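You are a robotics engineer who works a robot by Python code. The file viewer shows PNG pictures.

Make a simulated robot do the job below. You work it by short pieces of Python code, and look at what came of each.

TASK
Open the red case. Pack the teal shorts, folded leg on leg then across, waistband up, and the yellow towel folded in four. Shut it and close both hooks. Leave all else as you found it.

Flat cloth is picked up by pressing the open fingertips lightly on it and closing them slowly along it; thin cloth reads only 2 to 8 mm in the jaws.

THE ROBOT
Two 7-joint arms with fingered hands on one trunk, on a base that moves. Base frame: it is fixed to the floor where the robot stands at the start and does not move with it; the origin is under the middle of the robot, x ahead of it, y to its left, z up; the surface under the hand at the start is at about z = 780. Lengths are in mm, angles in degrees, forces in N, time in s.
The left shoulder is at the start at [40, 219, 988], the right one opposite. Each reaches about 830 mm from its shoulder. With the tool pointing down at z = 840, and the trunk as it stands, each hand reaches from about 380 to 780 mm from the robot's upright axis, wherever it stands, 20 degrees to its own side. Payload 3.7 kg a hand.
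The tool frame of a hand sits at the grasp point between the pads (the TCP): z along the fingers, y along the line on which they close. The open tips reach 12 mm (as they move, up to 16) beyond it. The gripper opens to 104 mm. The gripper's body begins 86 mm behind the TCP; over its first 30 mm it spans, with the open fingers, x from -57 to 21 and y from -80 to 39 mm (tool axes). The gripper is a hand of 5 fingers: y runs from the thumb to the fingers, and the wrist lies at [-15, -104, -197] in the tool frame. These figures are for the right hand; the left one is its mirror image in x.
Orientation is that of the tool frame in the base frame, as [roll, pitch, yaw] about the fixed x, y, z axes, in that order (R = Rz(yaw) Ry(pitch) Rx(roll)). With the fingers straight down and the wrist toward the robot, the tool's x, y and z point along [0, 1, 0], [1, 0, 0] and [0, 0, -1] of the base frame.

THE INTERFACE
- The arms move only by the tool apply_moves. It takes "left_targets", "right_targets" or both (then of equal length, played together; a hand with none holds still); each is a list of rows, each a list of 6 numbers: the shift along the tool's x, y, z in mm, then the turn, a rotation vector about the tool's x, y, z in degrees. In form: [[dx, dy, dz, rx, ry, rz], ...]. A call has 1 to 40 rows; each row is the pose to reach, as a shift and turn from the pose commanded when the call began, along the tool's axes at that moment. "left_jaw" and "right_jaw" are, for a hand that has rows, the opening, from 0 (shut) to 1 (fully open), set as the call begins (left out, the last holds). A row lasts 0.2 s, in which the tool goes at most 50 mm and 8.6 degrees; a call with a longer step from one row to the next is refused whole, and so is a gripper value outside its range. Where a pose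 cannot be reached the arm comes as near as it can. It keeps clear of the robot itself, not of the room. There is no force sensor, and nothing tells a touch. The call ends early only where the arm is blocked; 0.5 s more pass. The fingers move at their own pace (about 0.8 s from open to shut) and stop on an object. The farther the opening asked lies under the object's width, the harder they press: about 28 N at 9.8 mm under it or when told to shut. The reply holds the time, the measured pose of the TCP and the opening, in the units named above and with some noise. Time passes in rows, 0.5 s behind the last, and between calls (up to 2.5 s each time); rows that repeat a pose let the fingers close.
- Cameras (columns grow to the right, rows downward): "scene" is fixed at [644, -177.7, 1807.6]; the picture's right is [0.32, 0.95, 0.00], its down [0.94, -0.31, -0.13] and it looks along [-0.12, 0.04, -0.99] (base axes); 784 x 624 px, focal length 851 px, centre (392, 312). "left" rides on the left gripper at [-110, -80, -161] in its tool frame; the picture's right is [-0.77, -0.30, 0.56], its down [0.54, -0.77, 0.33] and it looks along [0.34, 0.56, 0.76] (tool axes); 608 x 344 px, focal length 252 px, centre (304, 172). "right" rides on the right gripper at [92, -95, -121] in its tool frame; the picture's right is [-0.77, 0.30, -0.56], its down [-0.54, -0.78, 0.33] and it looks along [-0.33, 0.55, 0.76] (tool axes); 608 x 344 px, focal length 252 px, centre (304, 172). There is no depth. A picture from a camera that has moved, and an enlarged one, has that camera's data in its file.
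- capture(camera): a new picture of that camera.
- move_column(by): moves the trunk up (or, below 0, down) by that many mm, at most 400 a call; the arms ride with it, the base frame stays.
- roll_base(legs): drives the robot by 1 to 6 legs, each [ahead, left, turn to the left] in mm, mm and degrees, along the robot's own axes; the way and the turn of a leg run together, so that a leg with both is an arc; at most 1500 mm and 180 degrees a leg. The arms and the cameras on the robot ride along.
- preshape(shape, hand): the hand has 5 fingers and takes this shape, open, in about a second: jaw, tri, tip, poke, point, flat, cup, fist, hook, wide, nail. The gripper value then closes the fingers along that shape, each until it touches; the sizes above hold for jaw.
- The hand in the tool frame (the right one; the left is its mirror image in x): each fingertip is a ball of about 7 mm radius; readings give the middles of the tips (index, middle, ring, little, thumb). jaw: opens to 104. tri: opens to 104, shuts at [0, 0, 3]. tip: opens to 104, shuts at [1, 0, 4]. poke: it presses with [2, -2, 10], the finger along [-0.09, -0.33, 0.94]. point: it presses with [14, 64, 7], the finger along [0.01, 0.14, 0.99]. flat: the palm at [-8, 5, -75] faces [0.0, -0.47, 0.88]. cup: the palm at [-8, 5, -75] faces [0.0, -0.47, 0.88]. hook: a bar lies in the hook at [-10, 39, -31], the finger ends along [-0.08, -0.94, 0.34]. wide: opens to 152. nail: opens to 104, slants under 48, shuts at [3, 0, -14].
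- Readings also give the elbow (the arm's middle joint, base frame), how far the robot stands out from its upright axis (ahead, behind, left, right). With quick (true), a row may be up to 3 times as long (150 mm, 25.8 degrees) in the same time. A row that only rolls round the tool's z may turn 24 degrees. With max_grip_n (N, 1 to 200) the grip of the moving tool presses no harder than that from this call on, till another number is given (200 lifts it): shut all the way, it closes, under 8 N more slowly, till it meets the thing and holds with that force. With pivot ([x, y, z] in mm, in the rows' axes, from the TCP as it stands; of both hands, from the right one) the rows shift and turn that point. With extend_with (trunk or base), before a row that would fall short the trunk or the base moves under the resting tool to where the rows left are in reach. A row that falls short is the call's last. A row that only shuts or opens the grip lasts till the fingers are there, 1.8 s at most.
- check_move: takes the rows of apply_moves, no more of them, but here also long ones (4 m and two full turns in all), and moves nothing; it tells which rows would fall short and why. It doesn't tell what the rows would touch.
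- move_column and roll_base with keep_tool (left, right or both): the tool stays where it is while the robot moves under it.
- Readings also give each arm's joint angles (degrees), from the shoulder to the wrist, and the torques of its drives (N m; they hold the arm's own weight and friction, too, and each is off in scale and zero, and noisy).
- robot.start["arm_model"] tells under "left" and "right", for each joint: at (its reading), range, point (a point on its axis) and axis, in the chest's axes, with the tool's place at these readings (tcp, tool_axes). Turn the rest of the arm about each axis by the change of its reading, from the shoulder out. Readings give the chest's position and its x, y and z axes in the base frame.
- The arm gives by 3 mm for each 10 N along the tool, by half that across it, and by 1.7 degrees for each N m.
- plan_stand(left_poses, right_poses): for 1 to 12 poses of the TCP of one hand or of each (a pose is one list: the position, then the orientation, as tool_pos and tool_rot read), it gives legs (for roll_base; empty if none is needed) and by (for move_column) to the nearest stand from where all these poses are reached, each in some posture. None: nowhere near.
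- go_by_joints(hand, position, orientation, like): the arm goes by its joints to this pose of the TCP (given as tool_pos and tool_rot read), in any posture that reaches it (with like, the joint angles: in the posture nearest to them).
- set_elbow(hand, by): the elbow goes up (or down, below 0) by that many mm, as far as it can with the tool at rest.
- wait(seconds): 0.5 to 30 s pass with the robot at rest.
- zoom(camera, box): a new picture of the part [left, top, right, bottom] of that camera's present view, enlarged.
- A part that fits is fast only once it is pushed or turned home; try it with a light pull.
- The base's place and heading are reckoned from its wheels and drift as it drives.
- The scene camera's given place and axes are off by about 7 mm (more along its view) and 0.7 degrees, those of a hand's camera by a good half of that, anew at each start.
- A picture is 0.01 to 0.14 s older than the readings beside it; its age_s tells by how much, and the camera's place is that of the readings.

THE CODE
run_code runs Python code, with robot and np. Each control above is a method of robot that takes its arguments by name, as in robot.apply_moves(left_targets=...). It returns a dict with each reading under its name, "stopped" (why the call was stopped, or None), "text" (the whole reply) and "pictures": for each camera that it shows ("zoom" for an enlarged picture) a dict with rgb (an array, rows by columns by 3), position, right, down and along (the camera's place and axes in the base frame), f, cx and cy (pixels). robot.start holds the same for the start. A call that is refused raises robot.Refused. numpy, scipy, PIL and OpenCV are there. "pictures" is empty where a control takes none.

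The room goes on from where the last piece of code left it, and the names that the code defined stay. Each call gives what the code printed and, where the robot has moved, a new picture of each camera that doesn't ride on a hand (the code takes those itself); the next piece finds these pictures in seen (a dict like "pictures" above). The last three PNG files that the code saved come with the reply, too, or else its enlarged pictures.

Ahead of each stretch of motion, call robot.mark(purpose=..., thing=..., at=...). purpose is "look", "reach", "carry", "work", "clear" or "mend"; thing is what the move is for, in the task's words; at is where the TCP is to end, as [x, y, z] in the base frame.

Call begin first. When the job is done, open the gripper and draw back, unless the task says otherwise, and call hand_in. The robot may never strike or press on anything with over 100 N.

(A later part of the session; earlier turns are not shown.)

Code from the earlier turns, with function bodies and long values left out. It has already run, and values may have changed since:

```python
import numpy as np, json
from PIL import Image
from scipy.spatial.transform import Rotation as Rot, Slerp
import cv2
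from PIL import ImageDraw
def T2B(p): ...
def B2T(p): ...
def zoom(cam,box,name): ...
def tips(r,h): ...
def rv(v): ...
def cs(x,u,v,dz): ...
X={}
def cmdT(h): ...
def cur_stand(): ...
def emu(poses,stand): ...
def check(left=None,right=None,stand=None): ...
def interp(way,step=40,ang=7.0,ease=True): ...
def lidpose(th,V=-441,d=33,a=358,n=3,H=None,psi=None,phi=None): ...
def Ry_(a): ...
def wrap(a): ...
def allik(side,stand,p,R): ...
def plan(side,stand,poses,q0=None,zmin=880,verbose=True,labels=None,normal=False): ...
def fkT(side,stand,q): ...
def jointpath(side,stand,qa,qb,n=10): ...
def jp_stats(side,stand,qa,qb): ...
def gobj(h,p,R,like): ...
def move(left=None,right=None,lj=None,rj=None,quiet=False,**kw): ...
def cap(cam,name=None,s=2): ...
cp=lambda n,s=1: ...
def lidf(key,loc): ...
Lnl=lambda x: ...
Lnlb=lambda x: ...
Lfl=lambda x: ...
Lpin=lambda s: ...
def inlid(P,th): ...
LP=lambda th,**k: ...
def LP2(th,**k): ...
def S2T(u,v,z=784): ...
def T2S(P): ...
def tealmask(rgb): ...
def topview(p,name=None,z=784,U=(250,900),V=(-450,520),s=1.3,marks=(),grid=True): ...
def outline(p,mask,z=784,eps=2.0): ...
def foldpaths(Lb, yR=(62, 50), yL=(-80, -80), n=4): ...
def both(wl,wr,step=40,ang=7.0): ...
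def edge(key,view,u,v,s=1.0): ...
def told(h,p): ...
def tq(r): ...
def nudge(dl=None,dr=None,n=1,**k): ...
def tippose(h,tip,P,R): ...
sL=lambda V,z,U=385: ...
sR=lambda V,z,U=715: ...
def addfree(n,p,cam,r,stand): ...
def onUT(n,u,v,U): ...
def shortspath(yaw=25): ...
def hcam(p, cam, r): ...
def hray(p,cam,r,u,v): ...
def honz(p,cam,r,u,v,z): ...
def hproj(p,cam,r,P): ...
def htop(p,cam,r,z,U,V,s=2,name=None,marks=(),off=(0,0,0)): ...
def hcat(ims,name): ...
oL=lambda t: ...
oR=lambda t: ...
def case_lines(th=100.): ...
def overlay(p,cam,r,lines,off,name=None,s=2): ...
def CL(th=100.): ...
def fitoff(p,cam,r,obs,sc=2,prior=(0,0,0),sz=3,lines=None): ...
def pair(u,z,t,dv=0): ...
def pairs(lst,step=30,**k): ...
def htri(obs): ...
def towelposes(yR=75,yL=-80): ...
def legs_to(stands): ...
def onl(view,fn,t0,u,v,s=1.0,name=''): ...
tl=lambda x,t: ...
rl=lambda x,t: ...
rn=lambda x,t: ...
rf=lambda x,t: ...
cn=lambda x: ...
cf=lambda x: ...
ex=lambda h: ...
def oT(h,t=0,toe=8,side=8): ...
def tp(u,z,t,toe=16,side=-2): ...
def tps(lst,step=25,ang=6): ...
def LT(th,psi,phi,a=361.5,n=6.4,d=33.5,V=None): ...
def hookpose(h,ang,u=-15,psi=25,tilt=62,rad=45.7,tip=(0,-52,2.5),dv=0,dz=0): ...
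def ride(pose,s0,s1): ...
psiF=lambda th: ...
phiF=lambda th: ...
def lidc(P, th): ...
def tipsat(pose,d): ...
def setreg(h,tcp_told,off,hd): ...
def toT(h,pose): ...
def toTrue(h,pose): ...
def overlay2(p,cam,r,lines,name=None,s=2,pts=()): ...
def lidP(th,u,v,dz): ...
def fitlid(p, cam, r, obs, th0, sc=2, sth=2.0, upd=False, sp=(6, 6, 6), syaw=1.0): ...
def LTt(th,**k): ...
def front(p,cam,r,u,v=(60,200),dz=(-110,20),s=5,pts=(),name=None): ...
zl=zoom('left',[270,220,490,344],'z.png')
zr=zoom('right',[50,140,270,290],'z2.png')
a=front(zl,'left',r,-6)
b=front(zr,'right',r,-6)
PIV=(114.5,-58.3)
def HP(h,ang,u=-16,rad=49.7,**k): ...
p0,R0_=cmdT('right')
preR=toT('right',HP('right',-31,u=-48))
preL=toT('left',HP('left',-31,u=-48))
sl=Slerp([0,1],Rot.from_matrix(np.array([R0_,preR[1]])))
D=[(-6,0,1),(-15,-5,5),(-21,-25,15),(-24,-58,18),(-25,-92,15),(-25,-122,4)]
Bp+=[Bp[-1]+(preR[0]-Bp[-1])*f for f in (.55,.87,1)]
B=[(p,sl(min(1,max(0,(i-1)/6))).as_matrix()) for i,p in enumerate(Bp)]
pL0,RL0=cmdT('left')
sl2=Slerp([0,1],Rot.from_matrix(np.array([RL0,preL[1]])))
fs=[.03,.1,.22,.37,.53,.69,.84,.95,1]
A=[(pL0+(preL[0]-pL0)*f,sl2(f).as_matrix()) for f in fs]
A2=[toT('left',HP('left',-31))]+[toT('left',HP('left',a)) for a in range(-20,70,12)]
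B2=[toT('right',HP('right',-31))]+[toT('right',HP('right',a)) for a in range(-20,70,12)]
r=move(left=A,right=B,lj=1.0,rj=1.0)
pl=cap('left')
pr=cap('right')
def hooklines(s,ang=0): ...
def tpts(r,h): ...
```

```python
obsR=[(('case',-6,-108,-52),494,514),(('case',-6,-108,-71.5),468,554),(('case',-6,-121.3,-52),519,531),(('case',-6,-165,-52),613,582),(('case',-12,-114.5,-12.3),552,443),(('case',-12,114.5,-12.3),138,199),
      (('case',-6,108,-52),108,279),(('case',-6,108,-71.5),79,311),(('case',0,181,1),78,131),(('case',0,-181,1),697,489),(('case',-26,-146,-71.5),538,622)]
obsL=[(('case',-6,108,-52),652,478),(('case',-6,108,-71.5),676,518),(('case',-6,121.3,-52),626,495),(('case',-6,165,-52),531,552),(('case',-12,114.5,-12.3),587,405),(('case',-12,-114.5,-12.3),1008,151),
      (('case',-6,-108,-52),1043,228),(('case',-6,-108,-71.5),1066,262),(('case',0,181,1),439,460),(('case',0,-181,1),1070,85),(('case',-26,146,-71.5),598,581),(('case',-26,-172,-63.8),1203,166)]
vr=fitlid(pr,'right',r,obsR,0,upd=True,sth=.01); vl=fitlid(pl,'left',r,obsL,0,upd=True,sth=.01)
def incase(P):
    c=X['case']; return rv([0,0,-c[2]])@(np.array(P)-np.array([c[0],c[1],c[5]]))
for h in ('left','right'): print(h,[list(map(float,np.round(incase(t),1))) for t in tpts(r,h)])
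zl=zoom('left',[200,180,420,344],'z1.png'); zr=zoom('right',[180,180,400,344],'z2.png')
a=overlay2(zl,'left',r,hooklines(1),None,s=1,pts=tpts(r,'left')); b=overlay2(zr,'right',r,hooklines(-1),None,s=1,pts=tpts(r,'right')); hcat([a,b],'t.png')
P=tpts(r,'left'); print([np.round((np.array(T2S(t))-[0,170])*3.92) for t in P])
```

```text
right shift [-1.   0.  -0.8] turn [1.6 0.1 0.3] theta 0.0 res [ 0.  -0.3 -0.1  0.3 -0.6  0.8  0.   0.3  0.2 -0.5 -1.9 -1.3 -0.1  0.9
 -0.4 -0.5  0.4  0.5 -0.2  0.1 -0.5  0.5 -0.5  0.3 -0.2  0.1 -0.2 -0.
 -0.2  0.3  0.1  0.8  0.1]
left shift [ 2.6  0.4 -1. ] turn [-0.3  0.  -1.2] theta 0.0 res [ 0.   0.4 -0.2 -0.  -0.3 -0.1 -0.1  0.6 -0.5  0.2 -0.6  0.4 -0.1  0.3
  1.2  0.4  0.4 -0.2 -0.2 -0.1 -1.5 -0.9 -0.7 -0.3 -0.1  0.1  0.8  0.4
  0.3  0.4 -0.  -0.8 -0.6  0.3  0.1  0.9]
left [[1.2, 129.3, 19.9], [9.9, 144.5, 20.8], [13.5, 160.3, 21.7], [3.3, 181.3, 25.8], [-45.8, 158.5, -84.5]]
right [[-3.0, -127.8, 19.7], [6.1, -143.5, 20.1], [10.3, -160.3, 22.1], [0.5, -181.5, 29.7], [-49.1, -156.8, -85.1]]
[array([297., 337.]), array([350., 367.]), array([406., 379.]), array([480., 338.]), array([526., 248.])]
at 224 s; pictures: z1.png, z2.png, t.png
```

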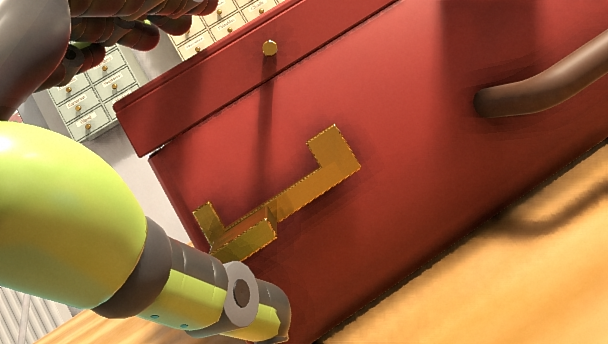

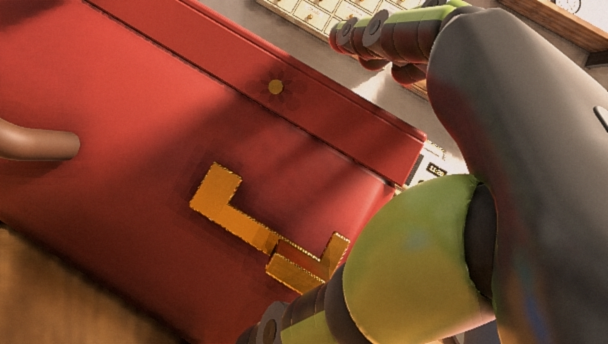

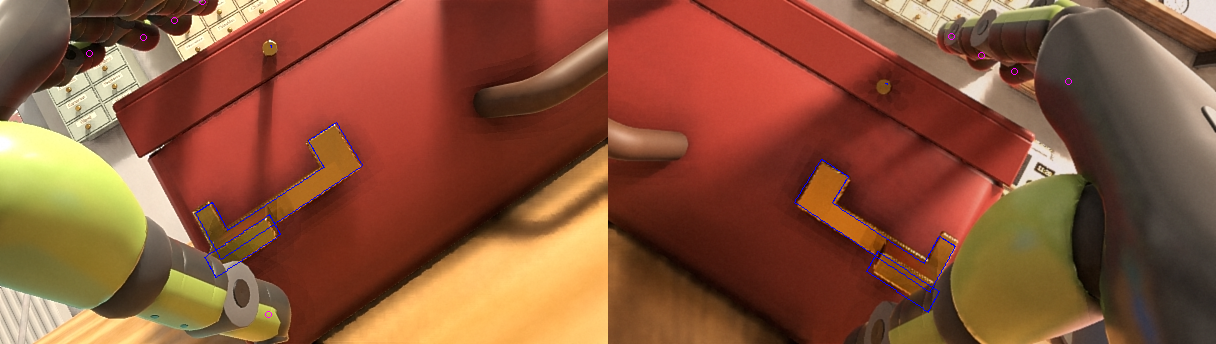

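```python
robot.mark(purpose='work',thing='both hooks of the red case',at=[float(v) for v in T2B(toT('right',HP('right',66))[0])])
seq=[(-31.5,-41),(-31.5,-29),(-31,-19),(-27,-16),(-18,-16),(-6,-16),(8,-16),(22,-16),(35,-16),(46,-16),(54.5,-16),(60.5,-16),(64,-16),(66,-16)]
A=[toT('left',HP('left',a,u=u)) for a,u in seq]; B=[toT('right',HP('right',a,u=u)) for a,u in seq]
c=check(left=A,right=B)
if 'every' in c['text']:
    r=move(left=A,right=B); tq(r)
    for h in ('left','right'): print(h,list(map(float,np.round(incase(tpts(r,h)[4]),1))))
    zl=zoom('left',[200,220,420,344],'z1.png'); zr=zoom('right',[180,220,400,344],'z2.png'); pl=cap('left'); pr=cap('right')
    a=overlay2(pl,'left',r,hooklines(1,90)+hooklines(-1,90),None,s=2); b=overlay2(pr,'right',r,hooklines(1,90)+hooklines(-1,90),None,s=2)
    im=Image.new('RGB',(1216,1376)); im.paste(a,(0,0)); im.paste(b,(0,688)); im.save('t.png')
```

```text
every row is in reach
left fingertips at the last pose, as now bent (base frame): [[386.0, -499.0, 995.0], [399.0, -488.0, 995.0], [409.0, -474.0, 997.0], [406.0, -451.0, 1001.0], [352.0, -457.0, 891.0]]
right fingertips at the last pose, as now bent (base frame): [[302.0, -704.0, 982.0], [305.0, -721.0, 982.0], [303.0, -738.0, 985.0], [286.0, -755.0, 991.0], [248.0, -714.0, 877.0]]
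t 227.8 stopped: None | base [-170.2, -394.5, 0.7] T [ -43.7 -427.4] chest z 1214.1
  left T [ 495.3 -341.2  945. ] rpyT [116.9   0.1  62. ] w 98.0 q [ 17.1   6.9 -34.7  88.4 -66.1  11.7  83.5] elbowT [  21.7 -145.3  917. ]
  right T [ 476.  -597.2  931.9] rpyT [117.   0. 112.] w 97.2 q [ 13.2  75.6 -69.1 115.5 -81.3 -66.5 139.4] elbowT [ 189.  -898.7 1122. ]
   err left [-0.3  0.3  0.3] w 98.0
   err right [ 0.2  0.1 -0. ] w 97.2
left tq [15.11, -2.24, 1.19, 4.88, 0.46, 0.26, 0.02] tips [[-5.9, 58.2, 3.5], [11.5, 59.5, 3.9], [27.3, 58.7, 0.0], [43.1, 56.7, -19.3], [-1.2, -60.4, 1.6]]
right tq [5.6, 9.86, 5.37, 3.39, -0.88, -0.59, 0.01] tips [[6.9, 57.9, 2.9], [-11.2, 59.0, 4.1], [-28.2, 59.3, 0.2], [-43.2, 57.9, -19.2], [-0.3, -60.0, 0.1]]
left [-17.2, 134.0, -12.8]
right [-17.2, -135.7, -12.1]
at 230 s; pictures: scene, z1.png, z2.png, t.png
```

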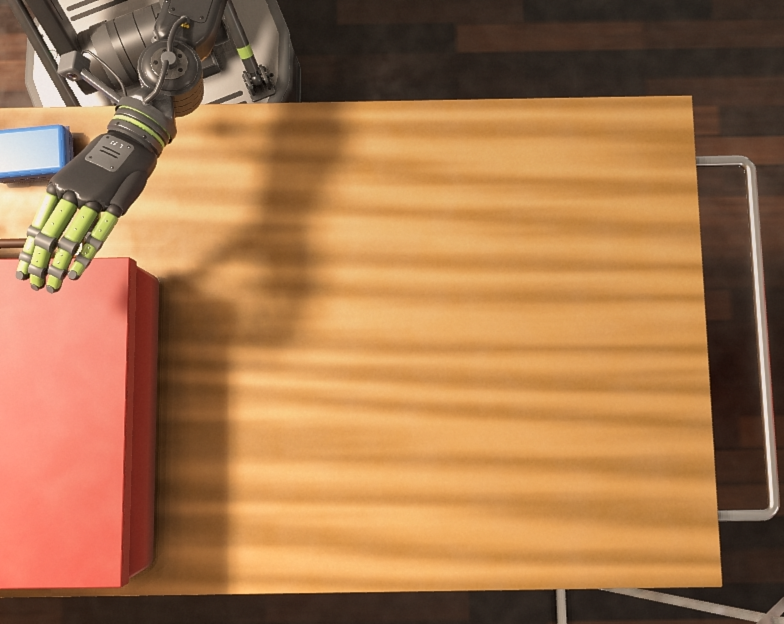

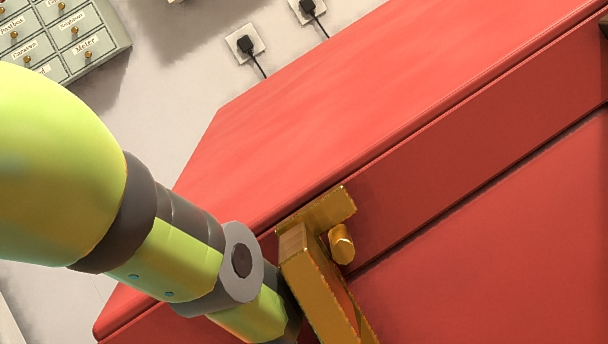

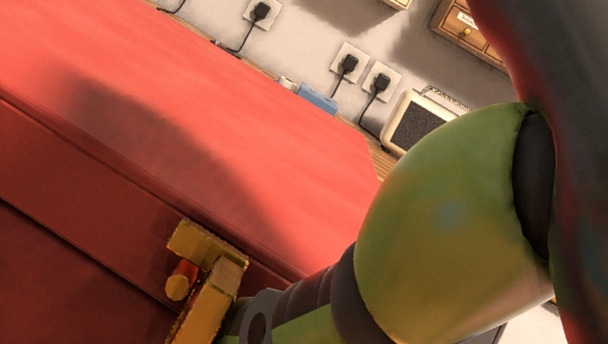

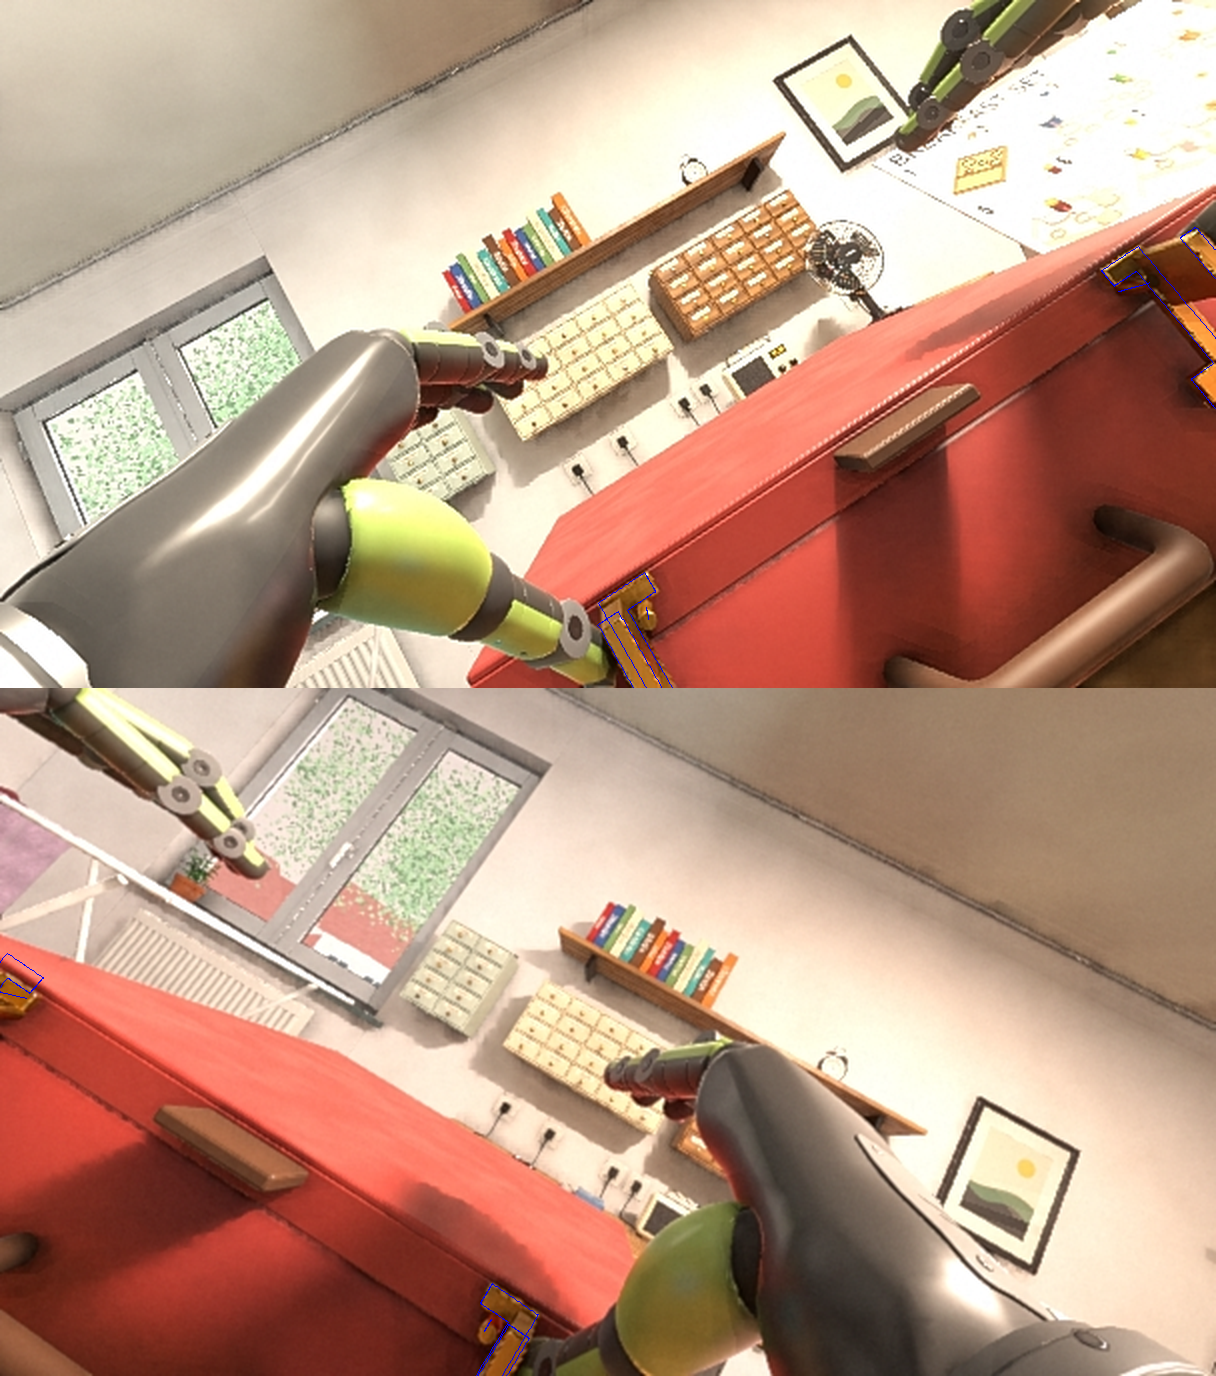

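```python
zl2=zoom('left',[280,270,380,344],'z1.png'); zr2=zoom('right',[210,280,300,344],'z2.png')
a=front(zl2,'left',r,-6,v=(90,150),dz=(-45,10),s=11); b=front(zr2,'right',r,-6,v=(-150,-90),dz=(-45,10),s=11); hcat([a,b],'t.png')
```

```text
at 233 s; pictures: z1.png, z2.png, t.png
```

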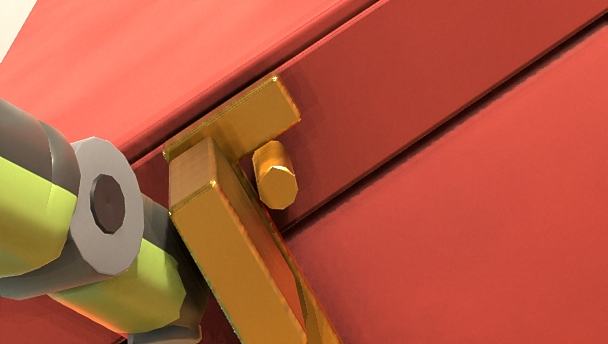

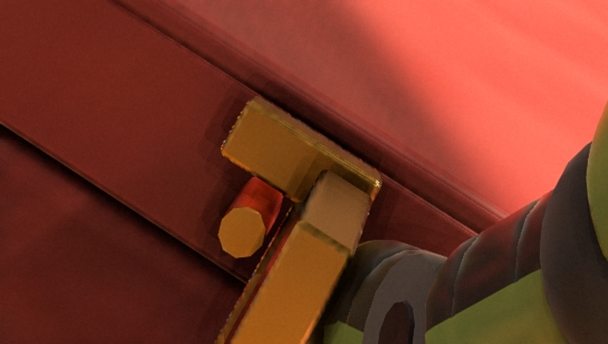

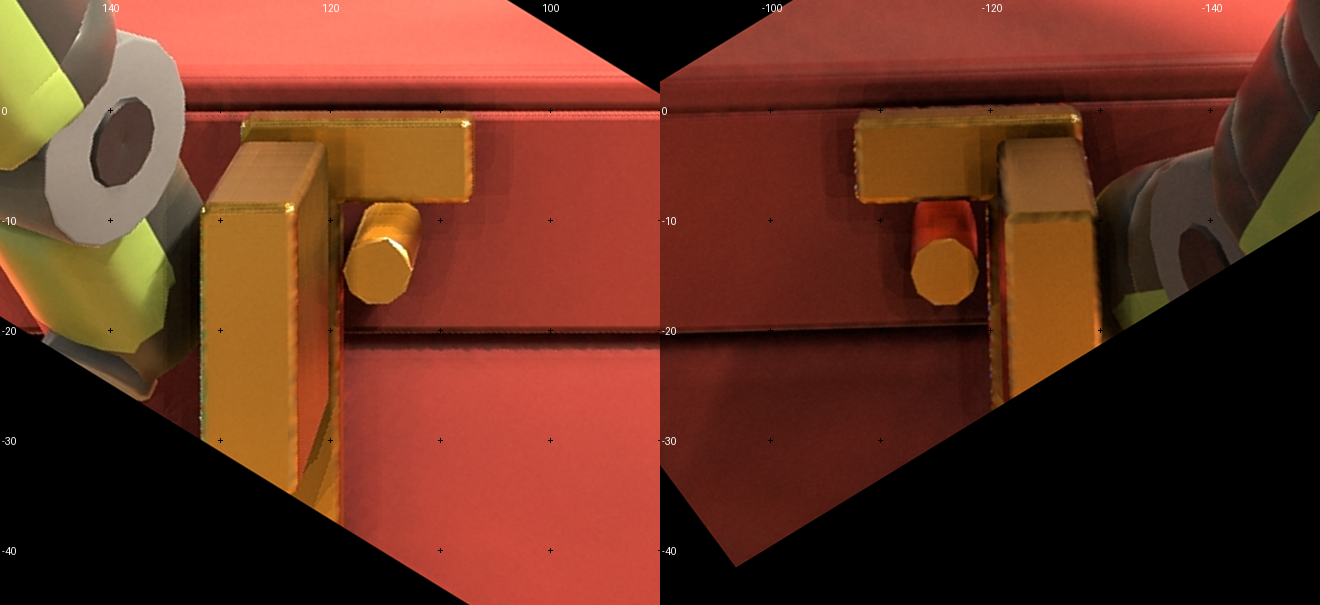

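```python
wl=[toT('left',HP('left',66,u=-24,dv=8)),toT('left',HP('left',66,u=-55,dv=22,dz=6)),toT('left',HP('left',66,u=-125,dv=60,dz=45))]
wr=[toT('right',HP('right',66,u=-24,dv=8)),toT('right',HP('right',66,u=-55,dv=22,dz=6)),toT('right',HP('right',66,u=-125,dv=60,dz=45))]
A,B=both(wl,wr,step=24); print(len(A))
c=check(left=A,right=B)
if 'every' in c['text']:
    robot.mark(purpose='clear',thing='red case',at=[float(v) for v in T2B(wr[-1][0])])
    r=move(left=A,right=B)
    pl=cap('left','l.png'); pr=cap('right','r.png'); zs=zoom('scene',[0,200,200,360],'z.png')
```

```text
7
every row is in reach
left fingertips at the last pose, as now bent (base frame): [[305.0, -405.0, 1040.0], [318.0, -394.0, 1040.0], [327.0, -379.0, 1042.0], [326.0, -356.0, 1049.0], [270.0, -361.0, 935.0]]
right fingertips at the last pose, as now bent (base frame): [[179.0, -722.0, 1027.0], [182.0, -739.0, 1027.0], [180.0, -756.0, 1030.0], [163.0, -772.0, 1036.0], [126.0, -732.0, 925.0]]
t 236.7 stopped: None | base [-170.2, -394.5, 0.7] T [ -43.7 -427.4] chest z 1214.1
  left T [ 389.  -275.6  989.6] rpyT [116.9   0.1  61.9] w 98.0 q [ 10.8  33.7 -39.6 116.  -60.9  -0.5  94.2] elbowT [-62.8 -27.  951.9]
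  right T [ 363.  -650.8  977.3] rpyT [117.   -0.1 112.2] w 103.0 q [ -0.8  93.  -77.6 131.4 -91.4 -86.9 142.2] elbowT [ 169.8 -920.6 1212.3]
   err left [-0.8  0.5 -0.1] w 98.0
   err right [-0.8  0.6  0.4] w 103.0
at 239 s; pictures: scene, l.png, r.png, z.png
```

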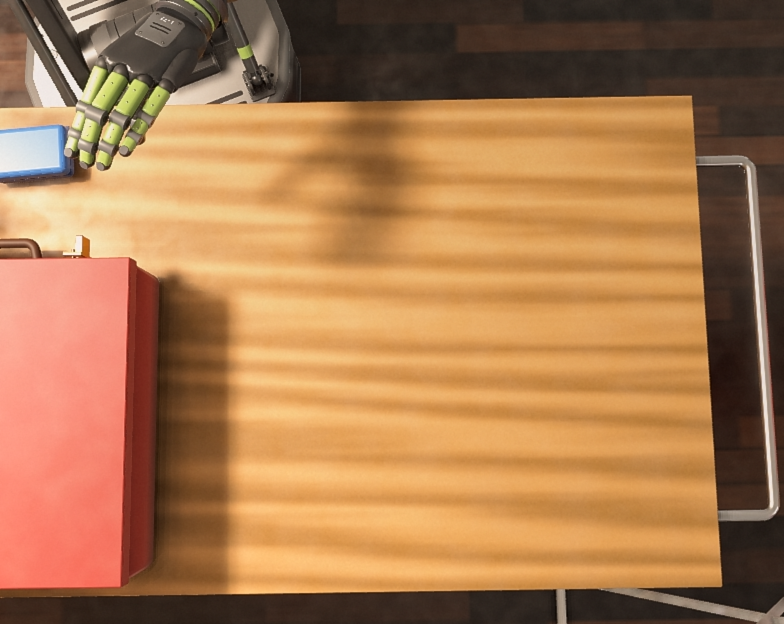

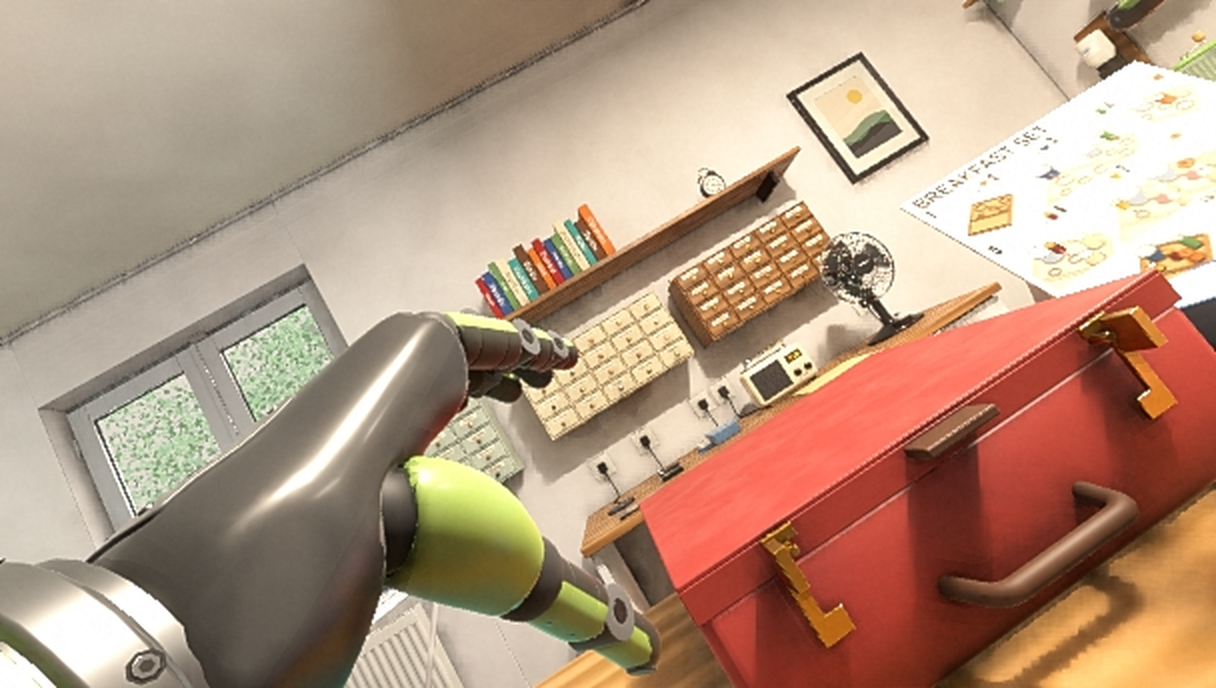

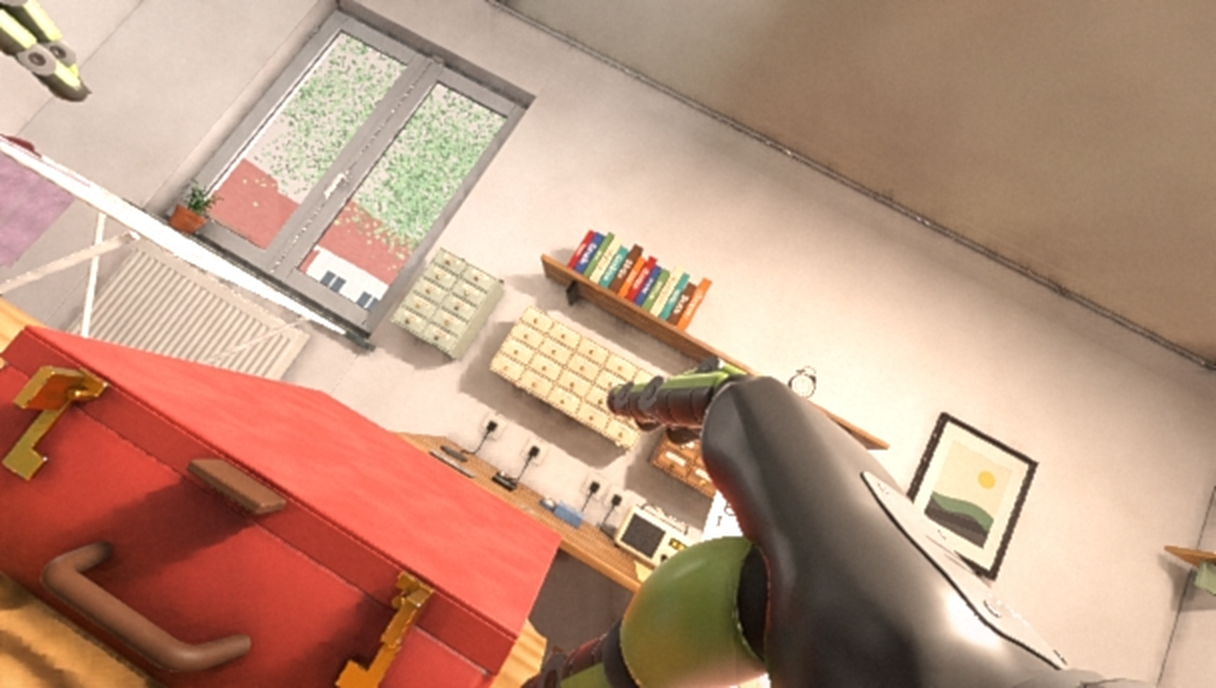

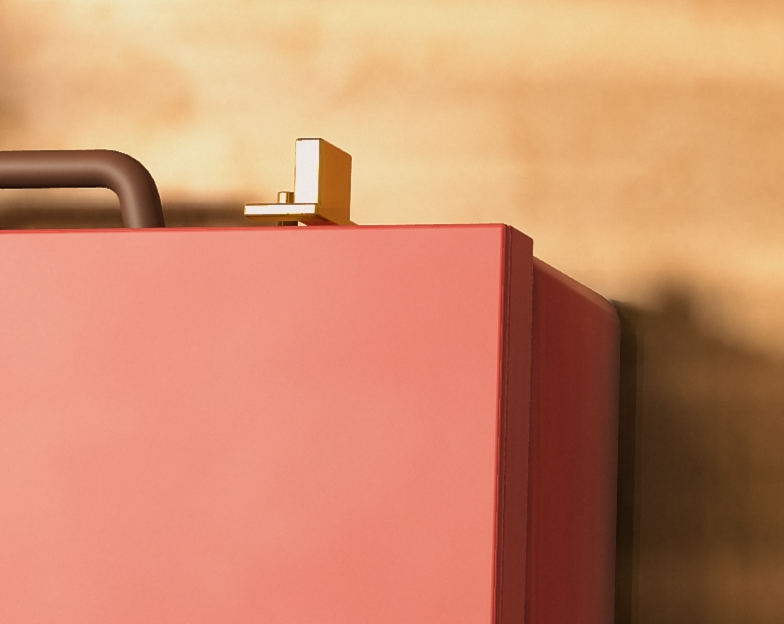

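```python
zl2=zoom('left',[350,245,460,335],'z1.png'); zr2=zoom('right',[150,270,250,344],'z2.png')
a=front(zl2,'left',r,-6,v=(85,150),dz=(-75,10),s=7); b=front(zr2,'right',r,-6,v=(-150,-85),dz=(-75,10),s=7); hcat([a,b],'hooks.png')
ps=cap('scene'); hcat([Image.fromarray(robot.start['pictures']['scene']['rgb']),Image.fromarray(ps['rgb'])],'cmp.png')
```

```text
at 242 s; pictures: z2.png, hooks.png, cmp.png
```

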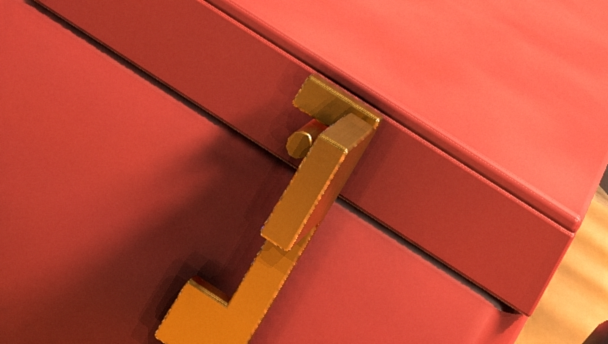

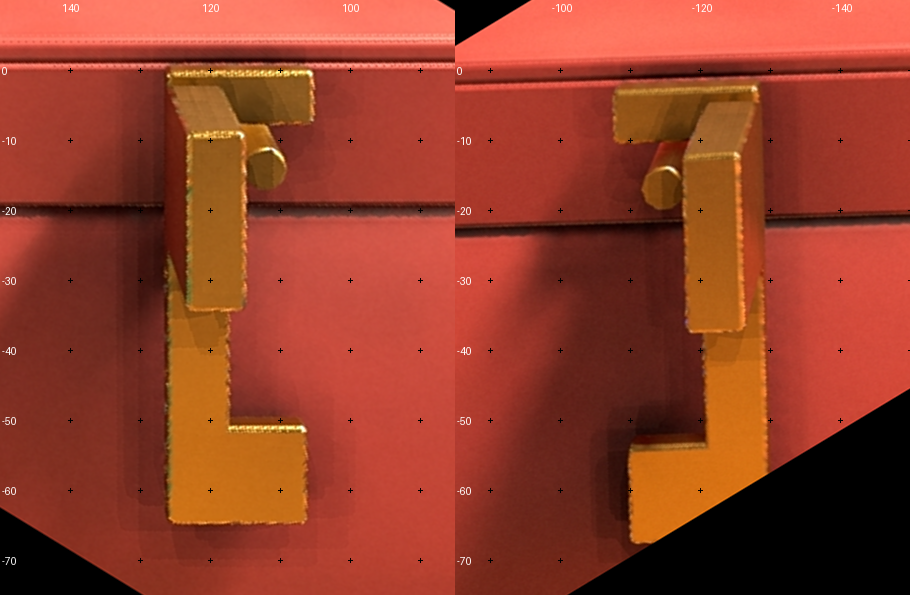

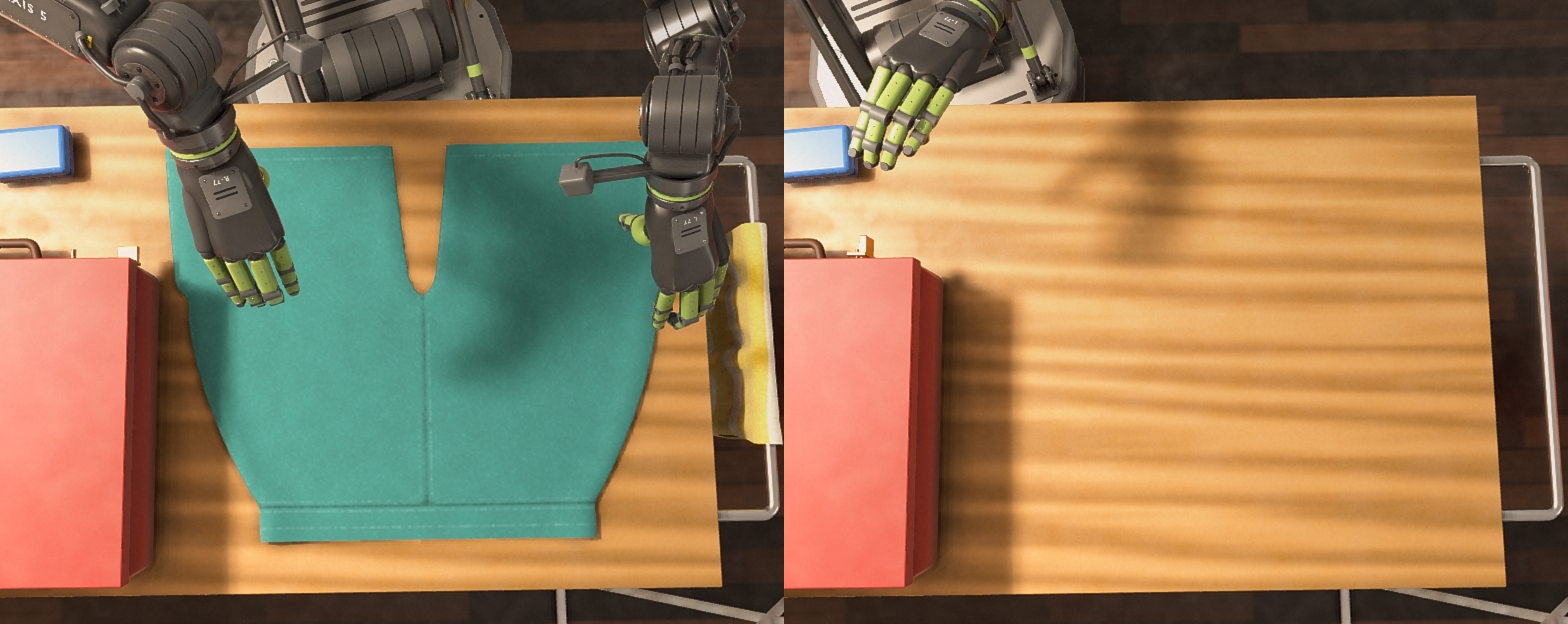

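Request:
hand_in()

```text
Handed in.
```

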